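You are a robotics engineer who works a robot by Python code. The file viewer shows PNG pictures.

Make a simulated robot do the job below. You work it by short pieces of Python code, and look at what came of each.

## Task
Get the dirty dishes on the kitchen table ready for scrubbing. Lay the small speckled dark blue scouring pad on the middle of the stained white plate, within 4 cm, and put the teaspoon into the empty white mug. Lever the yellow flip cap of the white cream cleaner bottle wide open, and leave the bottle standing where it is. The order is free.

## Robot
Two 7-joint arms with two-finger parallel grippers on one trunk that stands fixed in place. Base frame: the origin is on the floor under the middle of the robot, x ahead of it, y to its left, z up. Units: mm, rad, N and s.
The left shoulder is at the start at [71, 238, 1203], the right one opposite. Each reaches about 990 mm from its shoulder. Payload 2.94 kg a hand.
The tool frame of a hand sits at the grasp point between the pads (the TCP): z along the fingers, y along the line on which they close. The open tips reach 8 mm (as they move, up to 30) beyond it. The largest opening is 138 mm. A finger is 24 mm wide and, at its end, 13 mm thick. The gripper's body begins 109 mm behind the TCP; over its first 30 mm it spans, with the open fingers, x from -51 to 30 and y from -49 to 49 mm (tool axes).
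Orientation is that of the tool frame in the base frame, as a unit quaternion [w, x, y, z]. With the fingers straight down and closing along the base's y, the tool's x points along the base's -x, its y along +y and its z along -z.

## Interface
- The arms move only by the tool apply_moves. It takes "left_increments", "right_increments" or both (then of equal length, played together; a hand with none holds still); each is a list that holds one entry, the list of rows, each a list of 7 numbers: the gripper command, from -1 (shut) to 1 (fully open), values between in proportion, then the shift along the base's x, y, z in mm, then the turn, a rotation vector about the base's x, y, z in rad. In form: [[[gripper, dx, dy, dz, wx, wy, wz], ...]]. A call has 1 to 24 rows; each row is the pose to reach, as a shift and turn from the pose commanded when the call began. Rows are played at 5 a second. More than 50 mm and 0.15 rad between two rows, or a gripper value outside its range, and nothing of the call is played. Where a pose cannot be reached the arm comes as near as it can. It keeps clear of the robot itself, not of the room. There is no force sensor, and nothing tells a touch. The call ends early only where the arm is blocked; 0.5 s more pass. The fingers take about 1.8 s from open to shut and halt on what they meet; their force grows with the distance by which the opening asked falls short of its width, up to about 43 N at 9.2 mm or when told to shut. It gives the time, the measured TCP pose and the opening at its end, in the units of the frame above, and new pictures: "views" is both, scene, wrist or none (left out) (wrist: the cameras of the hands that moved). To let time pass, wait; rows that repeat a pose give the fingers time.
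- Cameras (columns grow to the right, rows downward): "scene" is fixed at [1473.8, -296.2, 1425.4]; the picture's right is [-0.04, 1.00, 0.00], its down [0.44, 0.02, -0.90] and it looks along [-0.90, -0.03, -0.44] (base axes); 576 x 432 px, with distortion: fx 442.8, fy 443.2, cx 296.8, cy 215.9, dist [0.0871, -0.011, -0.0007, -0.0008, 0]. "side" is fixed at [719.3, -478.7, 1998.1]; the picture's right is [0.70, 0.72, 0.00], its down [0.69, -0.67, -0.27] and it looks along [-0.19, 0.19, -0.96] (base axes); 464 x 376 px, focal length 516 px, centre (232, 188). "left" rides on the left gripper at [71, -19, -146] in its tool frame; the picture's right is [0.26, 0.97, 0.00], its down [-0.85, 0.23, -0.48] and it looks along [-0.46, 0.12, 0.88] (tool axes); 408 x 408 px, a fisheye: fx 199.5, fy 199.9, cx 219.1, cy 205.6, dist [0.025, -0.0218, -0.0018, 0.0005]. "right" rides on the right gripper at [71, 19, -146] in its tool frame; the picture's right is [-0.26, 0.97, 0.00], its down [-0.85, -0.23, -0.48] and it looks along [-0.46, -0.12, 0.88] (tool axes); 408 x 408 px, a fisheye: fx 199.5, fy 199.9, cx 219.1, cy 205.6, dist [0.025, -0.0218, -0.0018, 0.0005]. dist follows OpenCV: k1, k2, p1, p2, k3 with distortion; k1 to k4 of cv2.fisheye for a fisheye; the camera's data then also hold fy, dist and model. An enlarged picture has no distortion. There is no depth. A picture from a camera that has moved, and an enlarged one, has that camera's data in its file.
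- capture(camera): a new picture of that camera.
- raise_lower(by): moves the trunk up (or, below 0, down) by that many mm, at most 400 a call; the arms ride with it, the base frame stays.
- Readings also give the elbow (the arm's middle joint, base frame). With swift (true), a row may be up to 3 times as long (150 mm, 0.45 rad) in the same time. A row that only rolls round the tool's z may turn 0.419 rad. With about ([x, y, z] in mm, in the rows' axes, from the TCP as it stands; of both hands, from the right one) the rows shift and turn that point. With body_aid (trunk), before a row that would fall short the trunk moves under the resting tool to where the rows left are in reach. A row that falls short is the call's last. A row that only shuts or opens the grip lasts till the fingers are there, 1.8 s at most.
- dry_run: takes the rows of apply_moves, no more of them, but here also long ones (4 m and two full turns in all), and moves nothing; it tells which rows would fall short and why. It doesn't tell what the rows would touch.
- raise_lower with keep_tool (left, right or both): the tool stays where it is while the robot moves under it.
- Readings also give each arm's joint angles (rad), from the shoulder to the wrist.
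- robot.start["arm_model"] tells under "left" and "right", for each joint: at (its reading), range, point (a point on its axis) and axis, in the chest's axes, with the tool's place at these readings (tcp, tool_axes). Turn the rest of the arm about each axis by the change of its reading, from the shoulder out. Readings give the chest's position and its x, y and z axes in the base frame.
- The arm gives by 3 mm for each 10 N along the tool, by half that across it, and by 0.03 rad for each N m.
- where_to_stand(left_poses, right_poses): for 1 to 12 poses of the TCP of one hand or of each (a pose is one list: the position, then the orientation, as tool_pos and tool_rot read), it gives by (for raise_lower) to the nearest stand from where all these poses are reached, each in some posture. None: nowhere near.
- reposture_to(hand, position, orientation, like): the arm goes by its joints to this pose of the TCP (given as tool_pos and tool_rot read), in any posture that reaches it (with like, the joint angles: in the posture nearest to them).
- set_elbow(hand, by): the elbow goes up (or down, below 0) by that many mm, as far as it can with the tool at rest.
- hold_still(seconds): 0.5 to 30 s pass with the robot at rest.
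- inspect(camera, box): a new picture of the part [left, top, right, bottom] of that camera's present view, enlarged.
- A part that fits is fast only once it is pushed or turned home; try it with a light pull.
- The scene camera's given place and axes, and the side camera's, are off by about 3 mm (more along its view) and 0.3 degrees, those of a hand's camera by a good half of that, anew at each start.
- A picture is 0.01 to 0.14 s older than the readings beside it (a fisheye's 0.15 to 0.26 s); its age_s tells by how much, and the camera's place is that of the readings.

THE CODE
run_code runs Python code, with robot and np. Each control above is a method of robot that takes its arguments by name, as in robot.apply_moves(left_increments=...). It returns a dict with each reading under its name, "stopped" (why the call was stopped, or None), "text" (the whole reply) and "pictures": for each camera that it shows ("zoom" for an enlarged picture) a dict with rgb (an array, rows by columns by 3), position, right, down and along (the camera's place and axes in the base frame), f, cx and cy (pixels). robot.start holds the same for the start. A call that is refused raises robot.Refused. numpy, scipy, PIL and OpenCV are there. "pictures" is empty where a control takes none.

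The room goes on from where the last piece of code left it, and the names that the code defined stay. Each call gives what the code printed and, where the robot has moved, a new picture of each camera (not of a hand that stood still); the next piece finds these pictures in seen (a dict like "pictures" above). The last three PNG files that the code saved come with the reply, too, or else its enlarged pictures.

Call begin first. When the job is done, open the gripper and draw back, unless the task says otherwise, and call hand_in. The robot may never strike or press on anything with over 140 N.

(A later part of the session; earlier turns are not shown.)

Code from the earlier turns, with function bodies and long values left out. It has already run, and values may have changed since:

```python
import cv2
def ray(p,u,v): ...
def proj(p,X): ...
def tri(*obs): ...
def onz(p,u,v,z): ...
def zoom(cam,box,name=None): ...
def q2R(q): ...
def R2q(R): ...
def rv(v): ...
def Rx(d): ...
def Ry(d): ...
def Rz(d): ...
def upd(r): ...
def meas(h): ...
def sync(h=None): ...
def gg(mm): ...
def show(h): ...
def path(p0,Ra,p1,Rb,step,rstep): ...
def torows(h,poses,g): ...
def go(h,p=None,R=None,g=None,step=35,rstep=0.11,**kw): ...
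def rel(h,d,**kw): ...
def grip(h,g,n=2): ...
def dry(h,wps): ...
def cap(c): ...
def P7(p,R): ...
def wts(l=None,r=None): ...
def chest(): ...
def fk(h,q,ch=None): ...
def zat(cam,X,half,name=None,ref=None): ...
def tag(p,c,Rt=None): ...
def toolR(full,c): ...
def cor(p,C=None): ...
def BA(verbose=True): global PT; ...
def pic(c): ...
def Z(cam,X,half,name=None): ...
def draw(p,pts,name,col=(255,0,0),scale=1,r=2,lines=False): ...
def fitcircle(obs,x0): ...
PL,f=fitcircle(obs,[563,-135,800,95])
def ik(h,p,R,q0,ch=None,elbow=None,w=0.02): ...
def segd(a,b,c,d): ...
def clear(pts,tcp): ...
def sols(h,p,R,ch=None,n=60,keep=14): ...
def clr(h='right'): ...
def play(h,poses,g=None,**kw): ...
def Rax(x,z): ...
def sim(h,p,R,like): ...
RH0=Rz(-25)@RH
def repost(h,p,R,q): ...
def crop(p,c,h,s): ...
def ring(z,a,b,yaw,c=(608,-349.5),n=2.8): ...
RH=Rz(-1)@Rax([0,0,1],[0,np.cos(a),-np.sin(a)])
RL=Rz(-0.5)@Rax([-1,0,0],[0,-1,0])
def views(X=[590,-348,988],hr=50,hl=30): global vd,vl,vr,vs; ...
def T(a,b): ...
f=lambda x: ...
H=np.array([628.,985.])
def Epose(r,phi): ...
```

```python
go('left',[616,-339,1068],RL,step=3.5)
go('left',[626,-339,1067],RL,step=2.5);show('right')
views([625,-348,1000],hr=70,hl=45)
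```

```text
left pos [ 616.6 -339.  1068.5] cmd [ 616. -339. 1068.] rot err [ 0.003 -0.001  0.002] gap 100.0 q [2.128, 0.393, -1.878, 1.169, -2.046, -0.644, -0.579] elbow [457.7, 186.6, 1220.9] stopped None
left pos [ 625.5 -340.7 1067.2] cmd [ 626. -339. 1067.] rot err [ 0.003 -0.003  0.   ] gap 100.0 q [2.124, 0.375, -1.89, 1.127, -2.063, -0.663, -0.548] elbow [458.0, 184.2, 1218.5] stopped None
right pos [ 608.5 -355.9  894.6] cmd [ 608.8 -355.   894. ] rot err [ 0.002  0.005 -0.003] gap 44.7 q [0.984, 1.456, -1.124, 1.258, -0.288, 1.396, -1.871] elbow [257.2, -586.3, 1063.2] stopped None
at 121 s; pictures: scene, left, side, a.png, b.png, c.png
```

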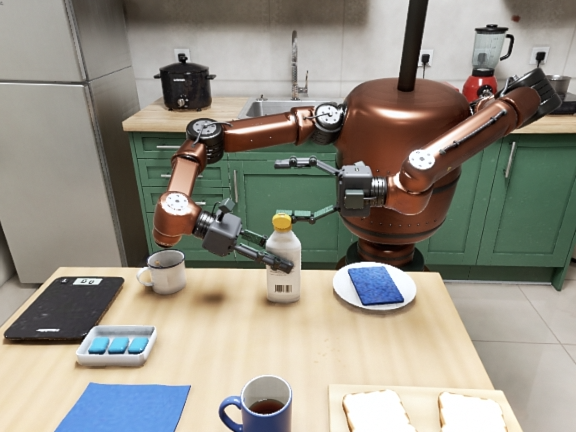

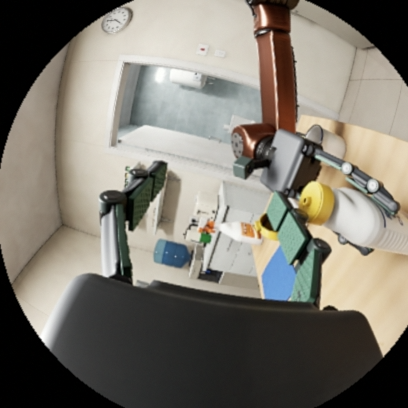

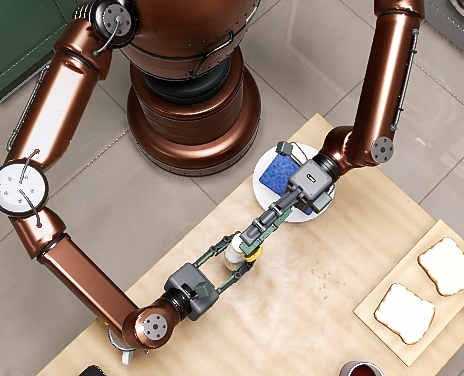

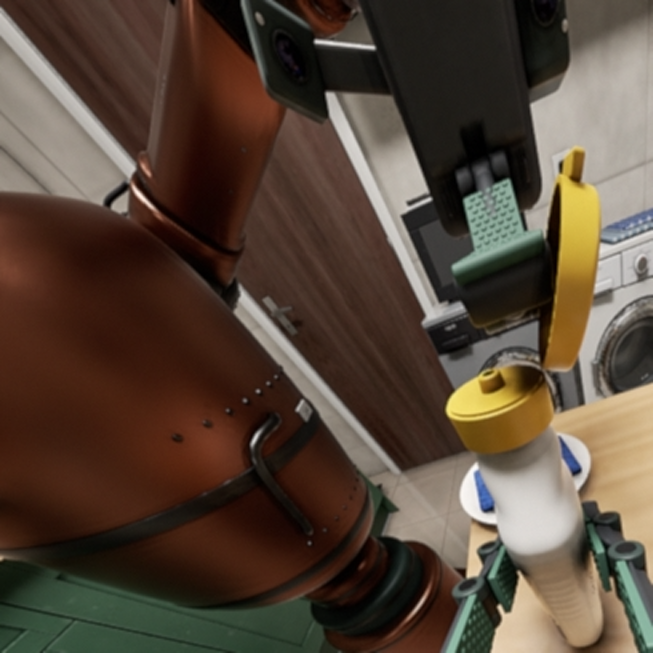

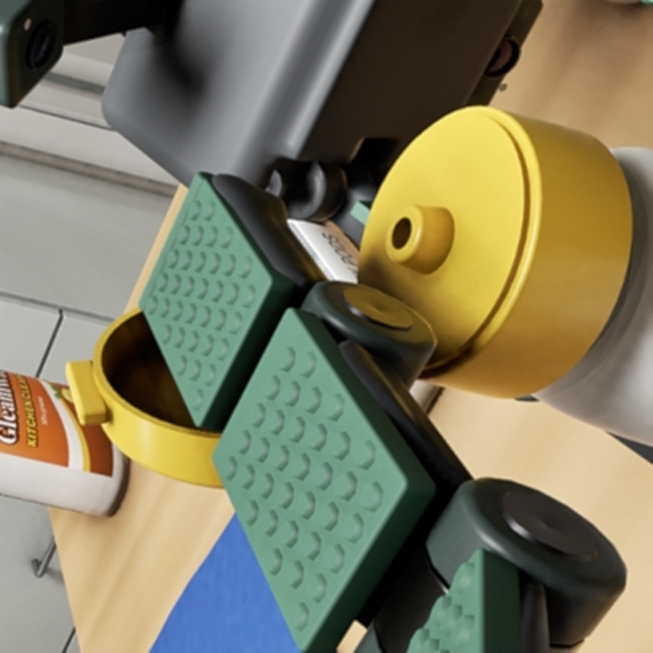

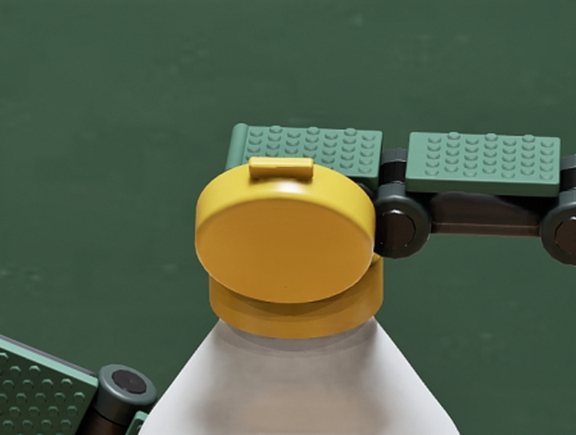

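```python
def lidang(rs,ss):
    X,e=tri((cor(vr),*f(rs)),(cor(vs),*ss));print('lip',X,e,'angle',np.degrees(np.arctan2(X[2]-H[1],H[0]-X[0]))-5)
lidang((577,150),(281,159))
print('nozzle',tri((cor(vr),*f((489,373))),(cor(vl),*f((401,233)))))
go('left',[634,-339,1066.5],RL,step=2);show('right')
views([630,-348,1000],hr=70,hl=45)
```

```text
lip [ 651.14  -347.425 1026.718] [0.434 0.434] angle 114.01541402697141
nozzle (array([ 609.77 , -348.663,  990.878]), array([1.234, 1.234]))
left pos [ 635.  -340.4 1067.2] cmd [ 634.  -339.  1066.5] rot err [ 0.003 -0.001  0.002] gap 100.0 q [2.122, 0.363, -1.899, 1.091, -2.079, -0.682, -0.522] elbow [456.1, 178.1, 1213.9] stopped None
right pos [ 608.5 -355.8  894.6] cmd [ 608.8 -355.   894. ] rot err [ 0.001  0.003 -0.004] gap 44.7 q [0.984, 1.456, -1.124, 1.26, -0.288, 1.396, -1.871] elbow [257.2, -586.3, 1063.2] stopped None
at 122 s; pictures: scene, left, side, a.png, b.png, c.png
```

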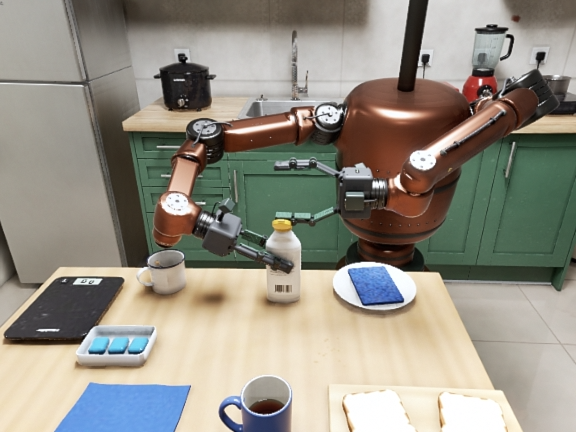

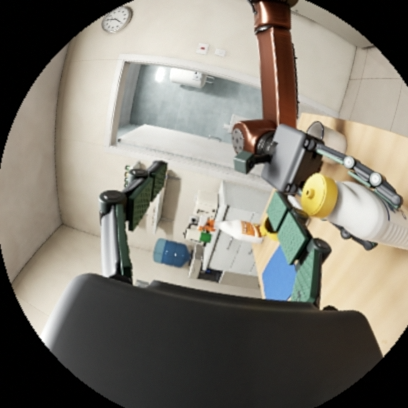

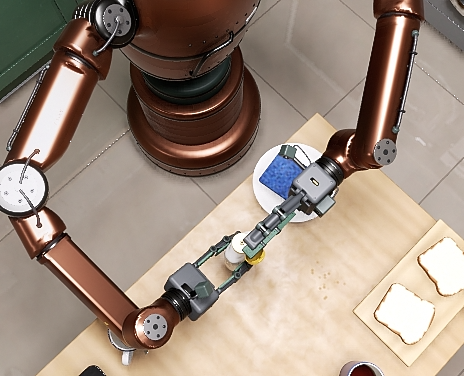

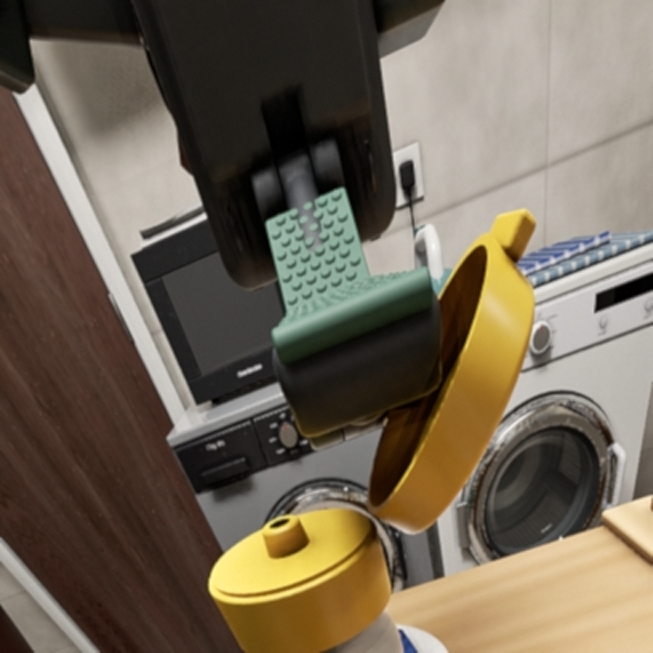

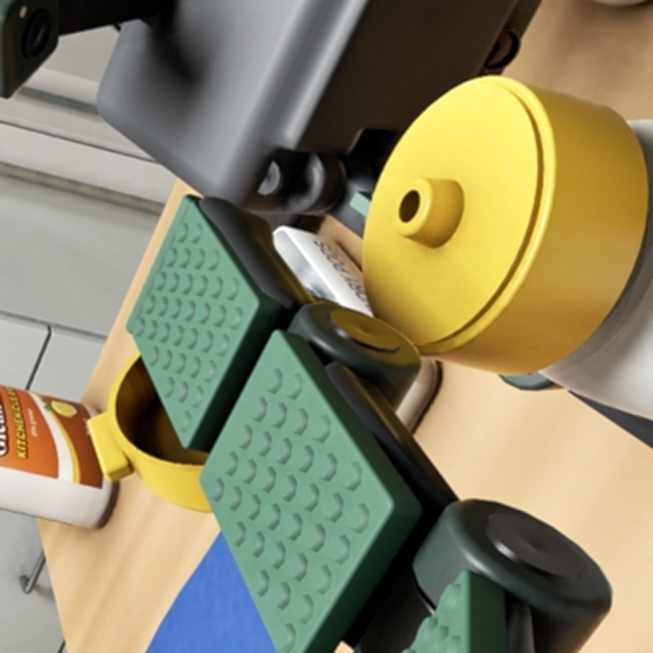

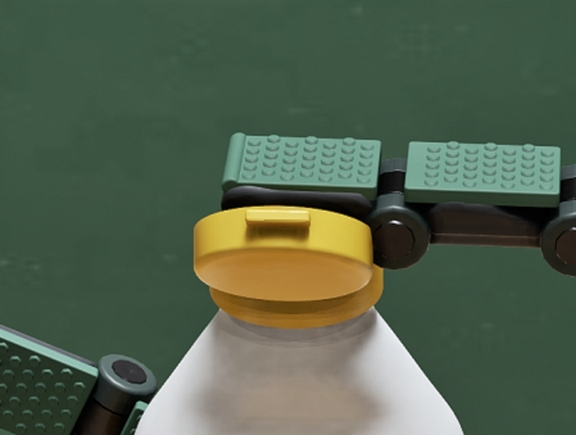

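```python
lidang((527,211),(278,213))
print('nozzle',tri((cor(vr),*f((282,523))),(cor(vl),*f((409,205)))))
go('left',[640,-339,1065],RL,step=2);show('right')
go('left',[644,-339,1064],RL,step=2);show('right')
views([632,-348,998],hr=70,hl=45)
```

```text
lip [ 664.844 -347.366 1017.745] [0.093 0.093] angle 133.37035876792393
nozzle (array([ 610.478, -349.637,  991.144]), array([0.874, 0.874]))
left pos [ 639.9 -340.8 1064.3] cmd [ 640. -339. 1065.] rot err [ 0.003 -0.001  0.002] gap 100.0 q [2.119, 0.354, -1.904, 1.066, -2.087, -0.695, -0.506] elbow [454.7, 175.9, 1214.1] stopped None
right pos [ 608.5 -355.8  894.6] cmd [ 608.8 -355.   894. ] rot err [ 0.002  0.005 -0.003] gap 44.7 q [0.984, 1.456, -1.124, 1.26, -0.288, 1.396, -1.871] elbow [257.2, -586.3, 1063.2] stopped None
left pos [ 644.2 -340.2 1063.9] cmd [ 644. -339. 1064.] rot err [ 0.003 -0.001  0.002] gap 99.7 q [2.115, 0.347, -1.908, 1.049, -2.094, -0.702, -0.494] elbow [458.7, 175.0, 1209.0] stopped None
right pos [ 608.8 -355.8  894.6] cmd [ 608.8 -355.   894. ] rot err [ 0.002  0.007 -0.002] gap 44.7 q [0.984, 1.454, -1.126, 1.257, -0.288, 1.396, -1.869] elbow [257.2, -586.3, 1063.2] stopped None
at 124 s; pictures: scene, left, side, a.png, b.png, c.png
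```

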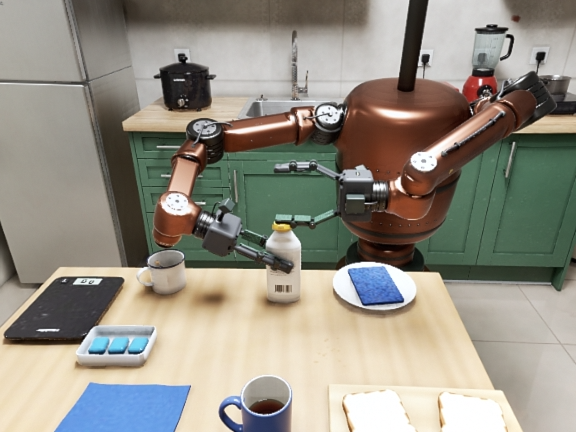

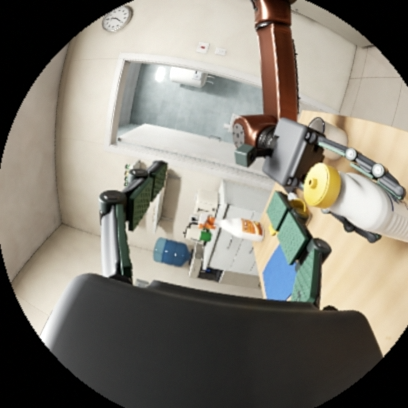

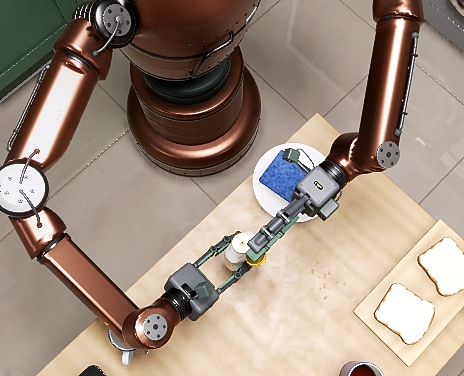

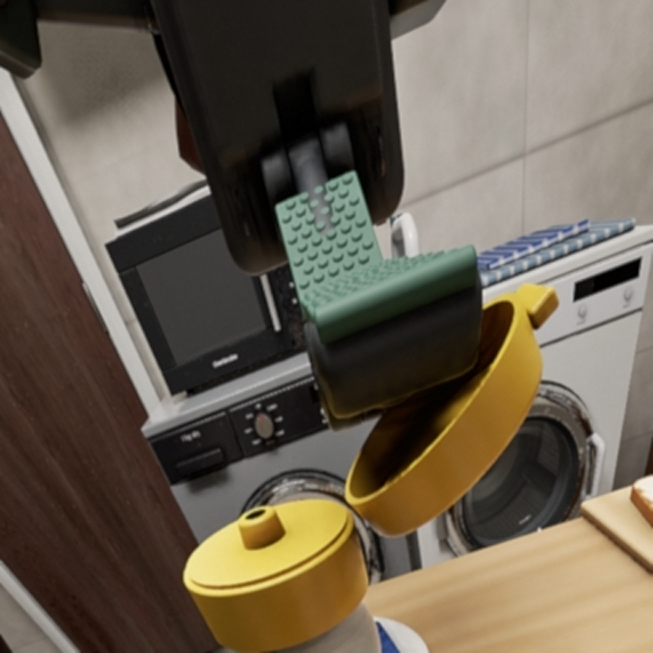

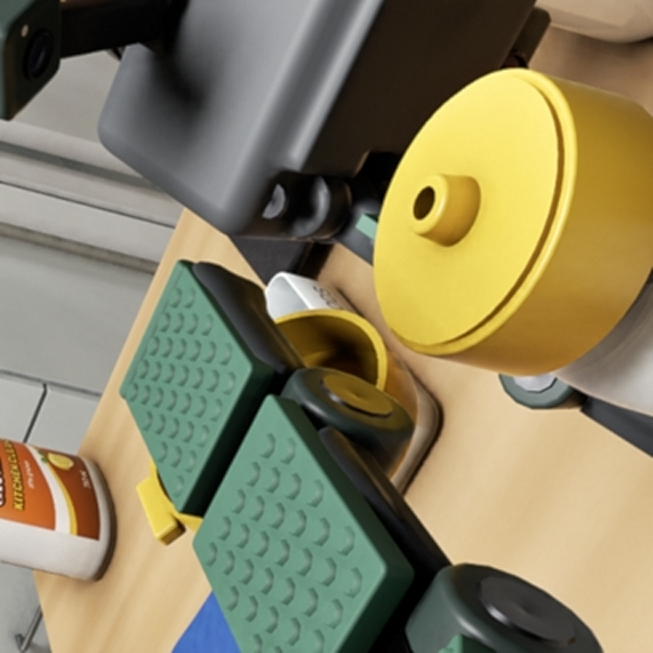

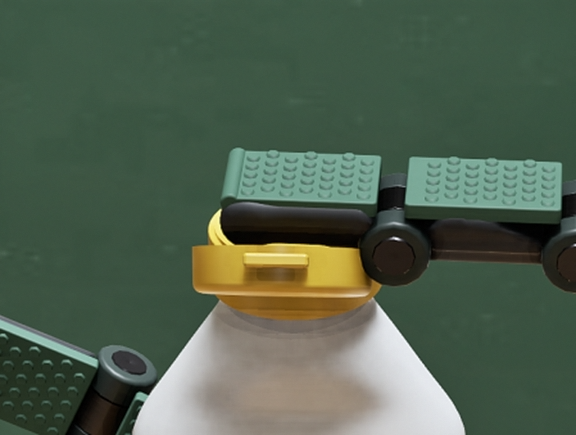

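```python
lidang((553,290),(276,257))
go('left',[634,-339,1085],RL,step=4)
go('left',[620,-260,1110],RL,step=15)
upd(robot.hold_still(seconds=2))
views([632,-348,998],hr=70,hl=30)
```

```text
lip [ 672.105 -347.766 1007.687] [0.811 0.811] angle 147.77898304329693
left pos [ 634.7 -339.1 1085.8] cmd [ 634. -339. 1085.] rot err [ 0.001 -0.003  0.003] gap 100.0 q [2.152, 0.375, -1.897, 1.098, -2.08, -0.675, -0.49] elbow [453.2, 180.3, 1227.7] stopped None
left pos [ 619.7 -260.2 1109.9] cmd [ 620. -260. 1110.] rot err [ 0.001 -0.003  0.003] gap 100.0 q [2.213, 0.595, -1.943, 1.34, -2.047, -0.7, -0.546] elbow [443.2, 254.4, 1264.9] stopped None
at 129 s; pictures: scene, left, side, a.png, b.png, c.png
```

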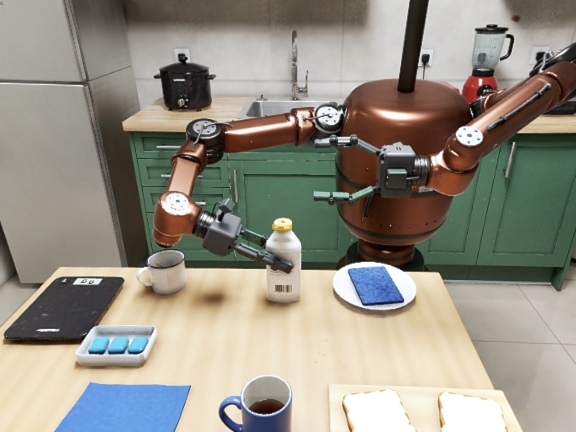

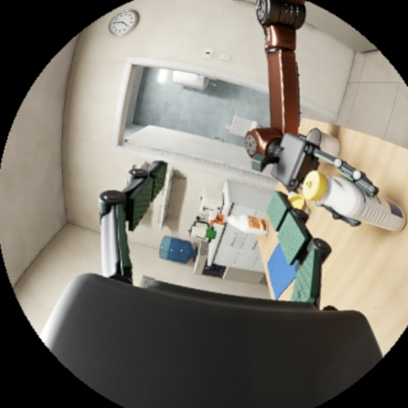

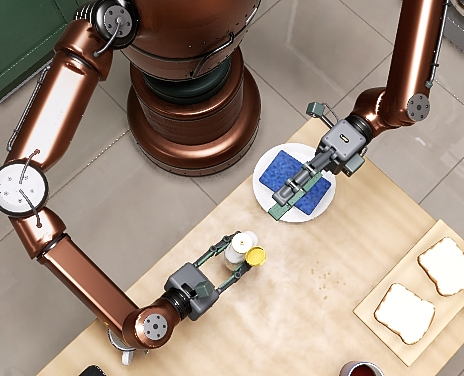

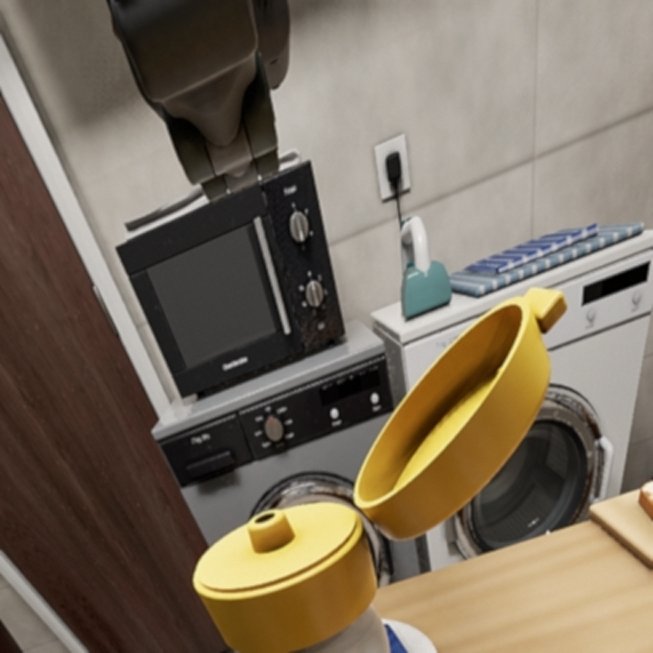

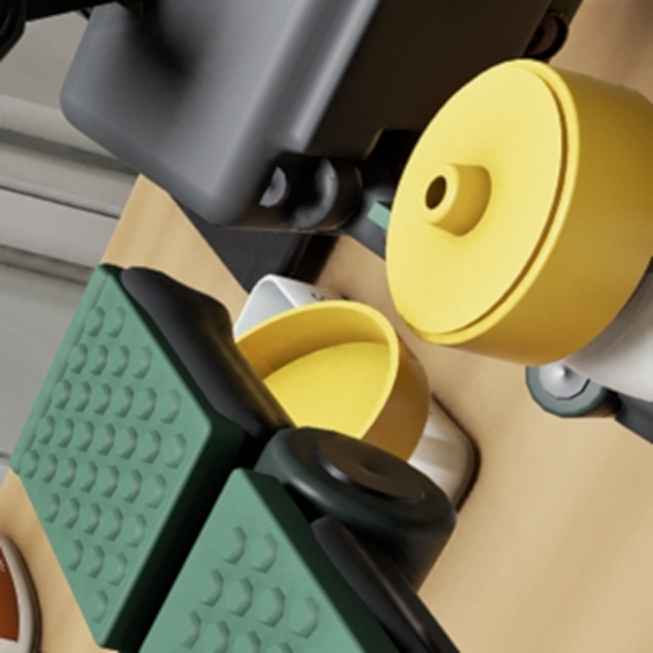

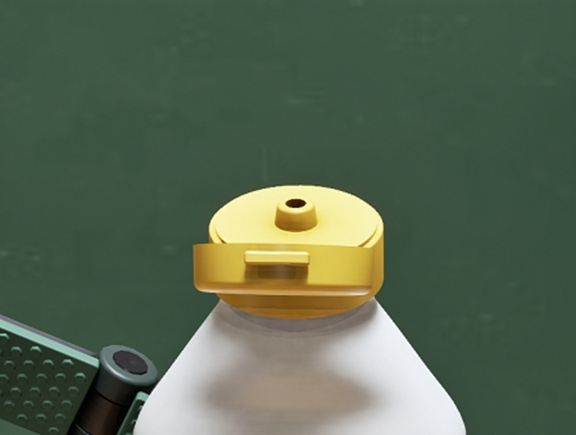

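```python
go('left',[640,-339,1085],RL,step=15)
go('left',[645,-339,1065],RL,step=5)
for x,z in ((646,1062.5),(647,1060.5),(648,1058.5)):
    go('left',[x,-339,z],RL,step=2)
    dz=meas('left')[0][2]-z;print('dz',dz,'right',meas('right')[0])
    if dz>1.5: break
views([632,-348,998],hr=70,hl=45)
```

```text
left pos [ 640.9 -339.7 1085.2] cmd [ 640. -339. 1085.] rot err [ 0.003 -0.     0.   ] gap 100.0 q [2.164, 0.365, -1.916, 1.068, -2.08, -0.696, -0.468] elbow [452.7, 173.8, 1225.4] stopped None
left pos [ 645.  -339.8 1067. ] cmd [ 645. -339. 1065.] rot err [-0.    -0.001  0.002] gap 99.6 q [2.128, 0.349, -1.915, 1.047, -2.087, -0.705, -0.49] elbow [459.0, 171.6, 1211.6] stopped None
left pos [ 646.  -340.2 1063.1] cmd [ 646.  -339.  1062.5] rot err [ 0.003 -0.001  0.002] gap 99.6 q [2.124, 0.347, -1.916, 1.045, -2.089, -0.707, -0.489] elbow [459.3, 172.6, 1211.7] stopped None
dz 0.599999999999909 right [ 609.3 -355.5  894.5]
left pos [ 648.2 -339.4 1059.9] cmd [ 647.  -339.  1060.5] rot err [ 0. -0.  0.] gap 100.3 q [2.121, 0.342, -1.918, 1.038, -2.093, -0.71, -0.487] elbow [456.1, 169.2, 1205.2] stopped None
dz -0.599999999999909 right [ 610.6 -355.3  895.1]
left pos [ 649.  -339.2 1060.2] cmd [ 648.  -339.  1058.5] rot err [0.    0.003 0.   ] gap 100.3 q [2.117, 0.34, -1.918, 1.033, -2.094, -0.712, -0.485] elbow [457.9, 170.9, 1206.4] stopped None
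dz 1.7000000000000455 right [ 610.7 -355.3  895.1]
at 135 s; pictures: scene, left, side, a.png, b.png, c.png
```

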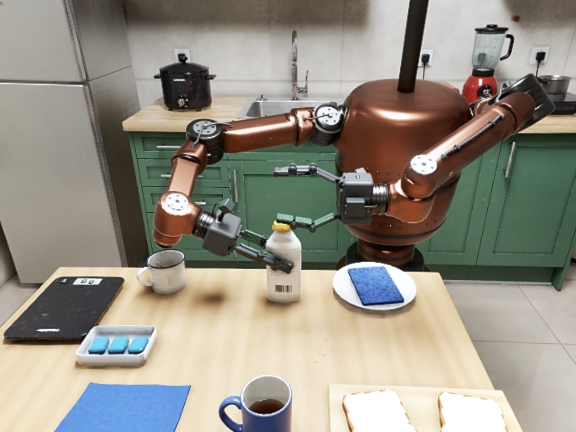

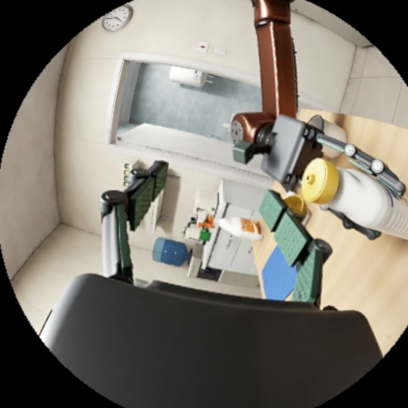

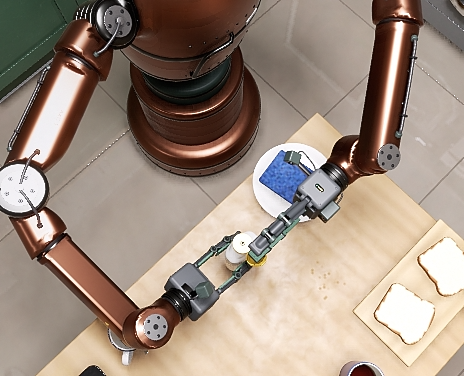

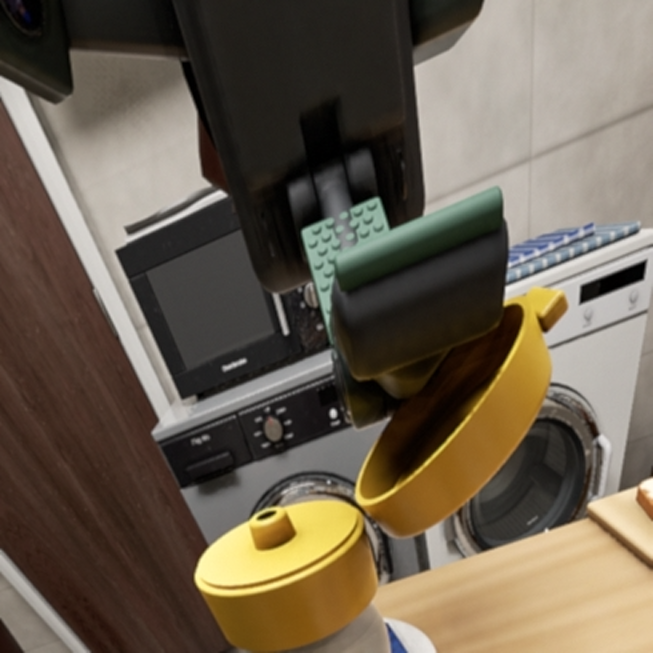

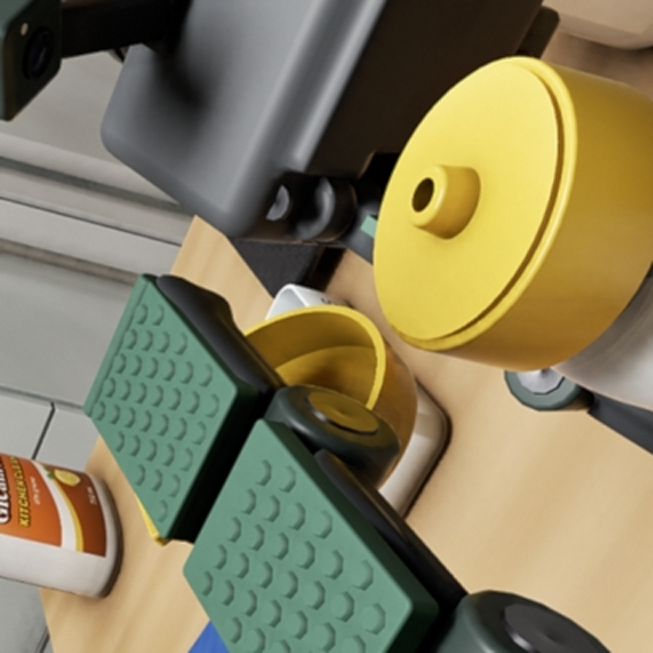

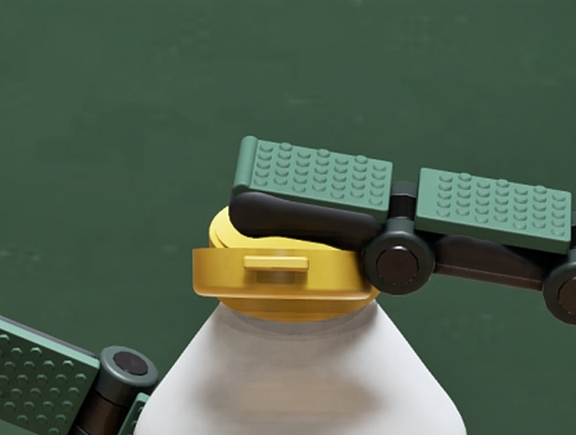

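```python
go('left',[642,-339,1085],RL,step=5)
go('left',[600,-220,1120],RL,step=20)
go('left',[560,-120,1150],RL,g=1,step=30)
grip('right',gg(52),2);grip('right',gg(95),3)
go('right',[607,-420,926],RH,step=12)
go('right',[600,-470,975],RH,step=15)
go('right',[550,-510,1040],RH0,g=1,step=20,rstep=0.08)
upd(robot.hold_still(seconds=2))
za=Z('scene',[612,-348,890],65,'a.png');zb=Z('side',[612,-348,930],40,'b.png');zc=Z('side',[560,-635,850],40,'c.png')
```

```text
left pos [ 642.1 -338.5 1084.2] cmd [ 642. -339. 1085.] rot err [-0.    -0.001  0.002] gap 100.3 q [2.161, 0.367, -1.913, 1.066, -2.087, -0.695, -0.466] elbow [452.8, 174.9, 1220.3] stopped None
left pos [ 600.4 -221.3 1119.5] cmd [ 600. -220. 1120.] rot err [-0.    -0.001  0.004] gap 100.3 q [2.222, 0.712, -1.937, 1.48, -2.056, -0.686, -0.578] elbow [430.4, 294.7, 1277.5] stopped None
left pos [ 561.3 -120.4 1150.4] cmd [ 560. -120. 1150.] rot err [-0.    -0.001  0.002] gap 137.9 q [2.339, 0.993, -2.028, 1.74, -2.101, -0.728, -0.55] elbow [376.1, 386.7, 1309.1] stopped None
right pos [ 609.5 -354.2  894.8] cmd [ 608.8 -355.   894. ] rot err [0.002 0.006 0.001] gap 52.5 q [0.986, 1.461, -1.121, 1.265, -0.286, 1.396, -1.866] elbow [256.4, -588.7, 1060.7] stopped None
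right pos [ 609.4 -353.8  894.7] cmd [ 608.8 -355.   894. ] rot err [ 0.002  0.005 -0.003] gap 94.1 q [0.986, 1.459, -1.121, 1.265, -0.286, 1.396, -1.866] elbow [256.4, -588.7, 1060.7] stopped None
right pos [ 605.8 -419.7  924.8] cmd [ 607. -420.  926.] rot err [ 0.002  0.005 -0.003] gap 94.1 q [1.014, 1.471, -1.108, 1.073, -0.286, 1.597, -1.883] elbow [258.0, -588.4, 1069.2] stopped None
right pos [ 599.9 -470.6  975.7] cmd [ 600. -470.  975.] rot err [ 0.002  0.005 -0.003] gap 94.1 q [1.103, 1.489, -1.147, 0.901, -0.279, 1.778, -1.874] elbow [265.7, -585.2, 1084.9] stopped None
right pos [ 550.9 -509.8 1040.6] cmd [ 550. -510. 1040.] rot err [-0.     0.006 -0.001] gap 138.1 q [0.829, 1.983, -1.115, 1.421, 0.086, 1.342, -1.848] elbow [124.3, -602.9, 1195.8] stopped None
at 149 s; pictures: scene, right, left, side, a.png, b.png, c.png
```

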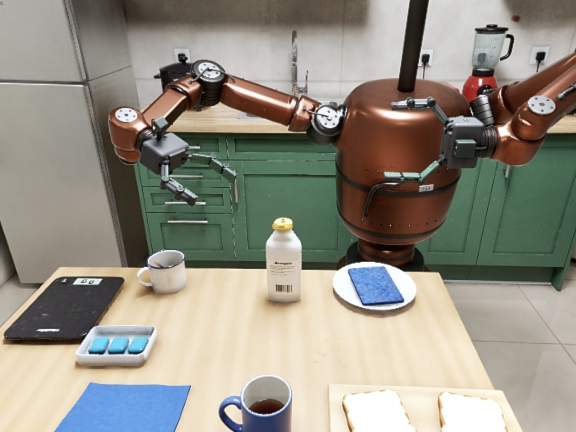

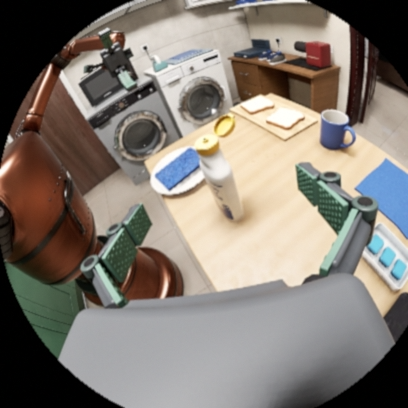

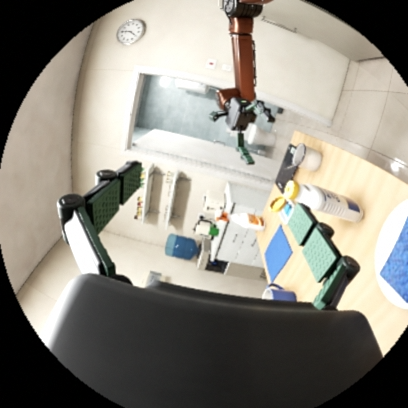

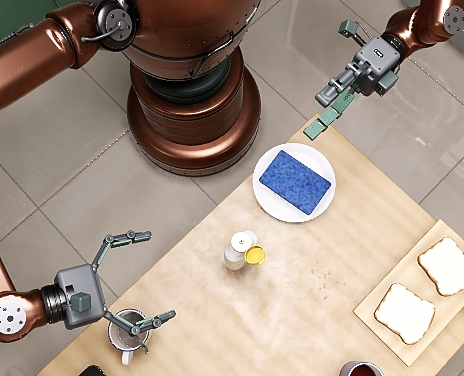

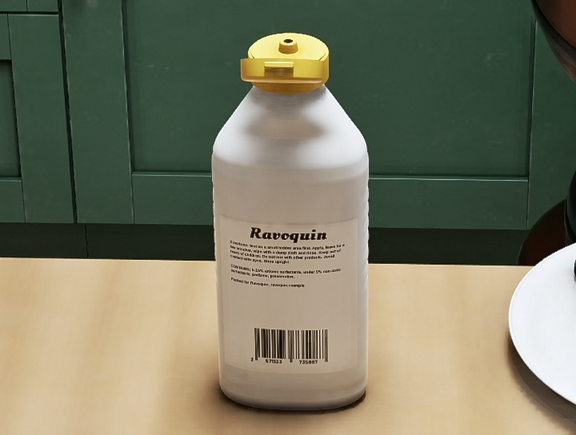

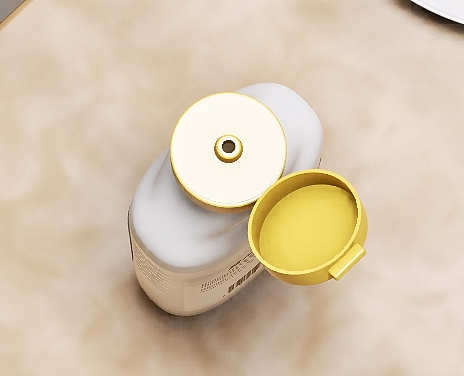

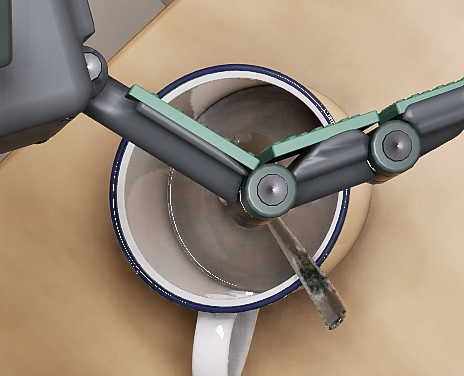

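```python
zp=Z('side',[571,-131,803],55,'a.png')
im=zp['rgb'].astype(int);m=((im[...,2]-im[...,0])>50).astype(np.uint8)
n,lab,st,cen=cv2.connectedComponentsWithStats(m);k=1+np.argmax(st[1:,4])
pc=onz(cor(zp),*cen[k],804);print('pad centre',pc,'offset from plate centre',np.hypot(*(pc[:2]-PL[:2])))
print('nozzle',tri((cor(za),288,39),(cor(zb),229,146)),'cap centre before',PT['captop'])
```

```text
pad centre [ 573.853 -128.441  804.   ] offset from plate centre 4.01963772735495
nozzle (array([ 606.522, -346.465,  990.732]), array([0.288, 0.288])) cap centre before [ 608.837 -347.935  993.471]
at 149 s; pictures: a.png
```

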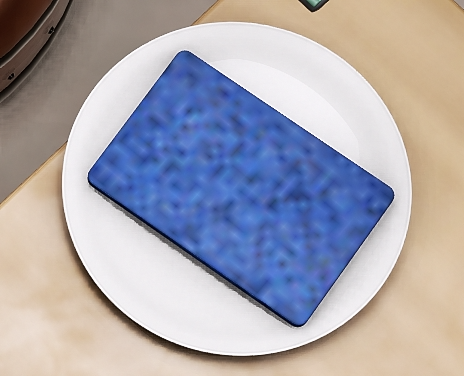

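Request:
hand_in()

```text
Handed in.
```

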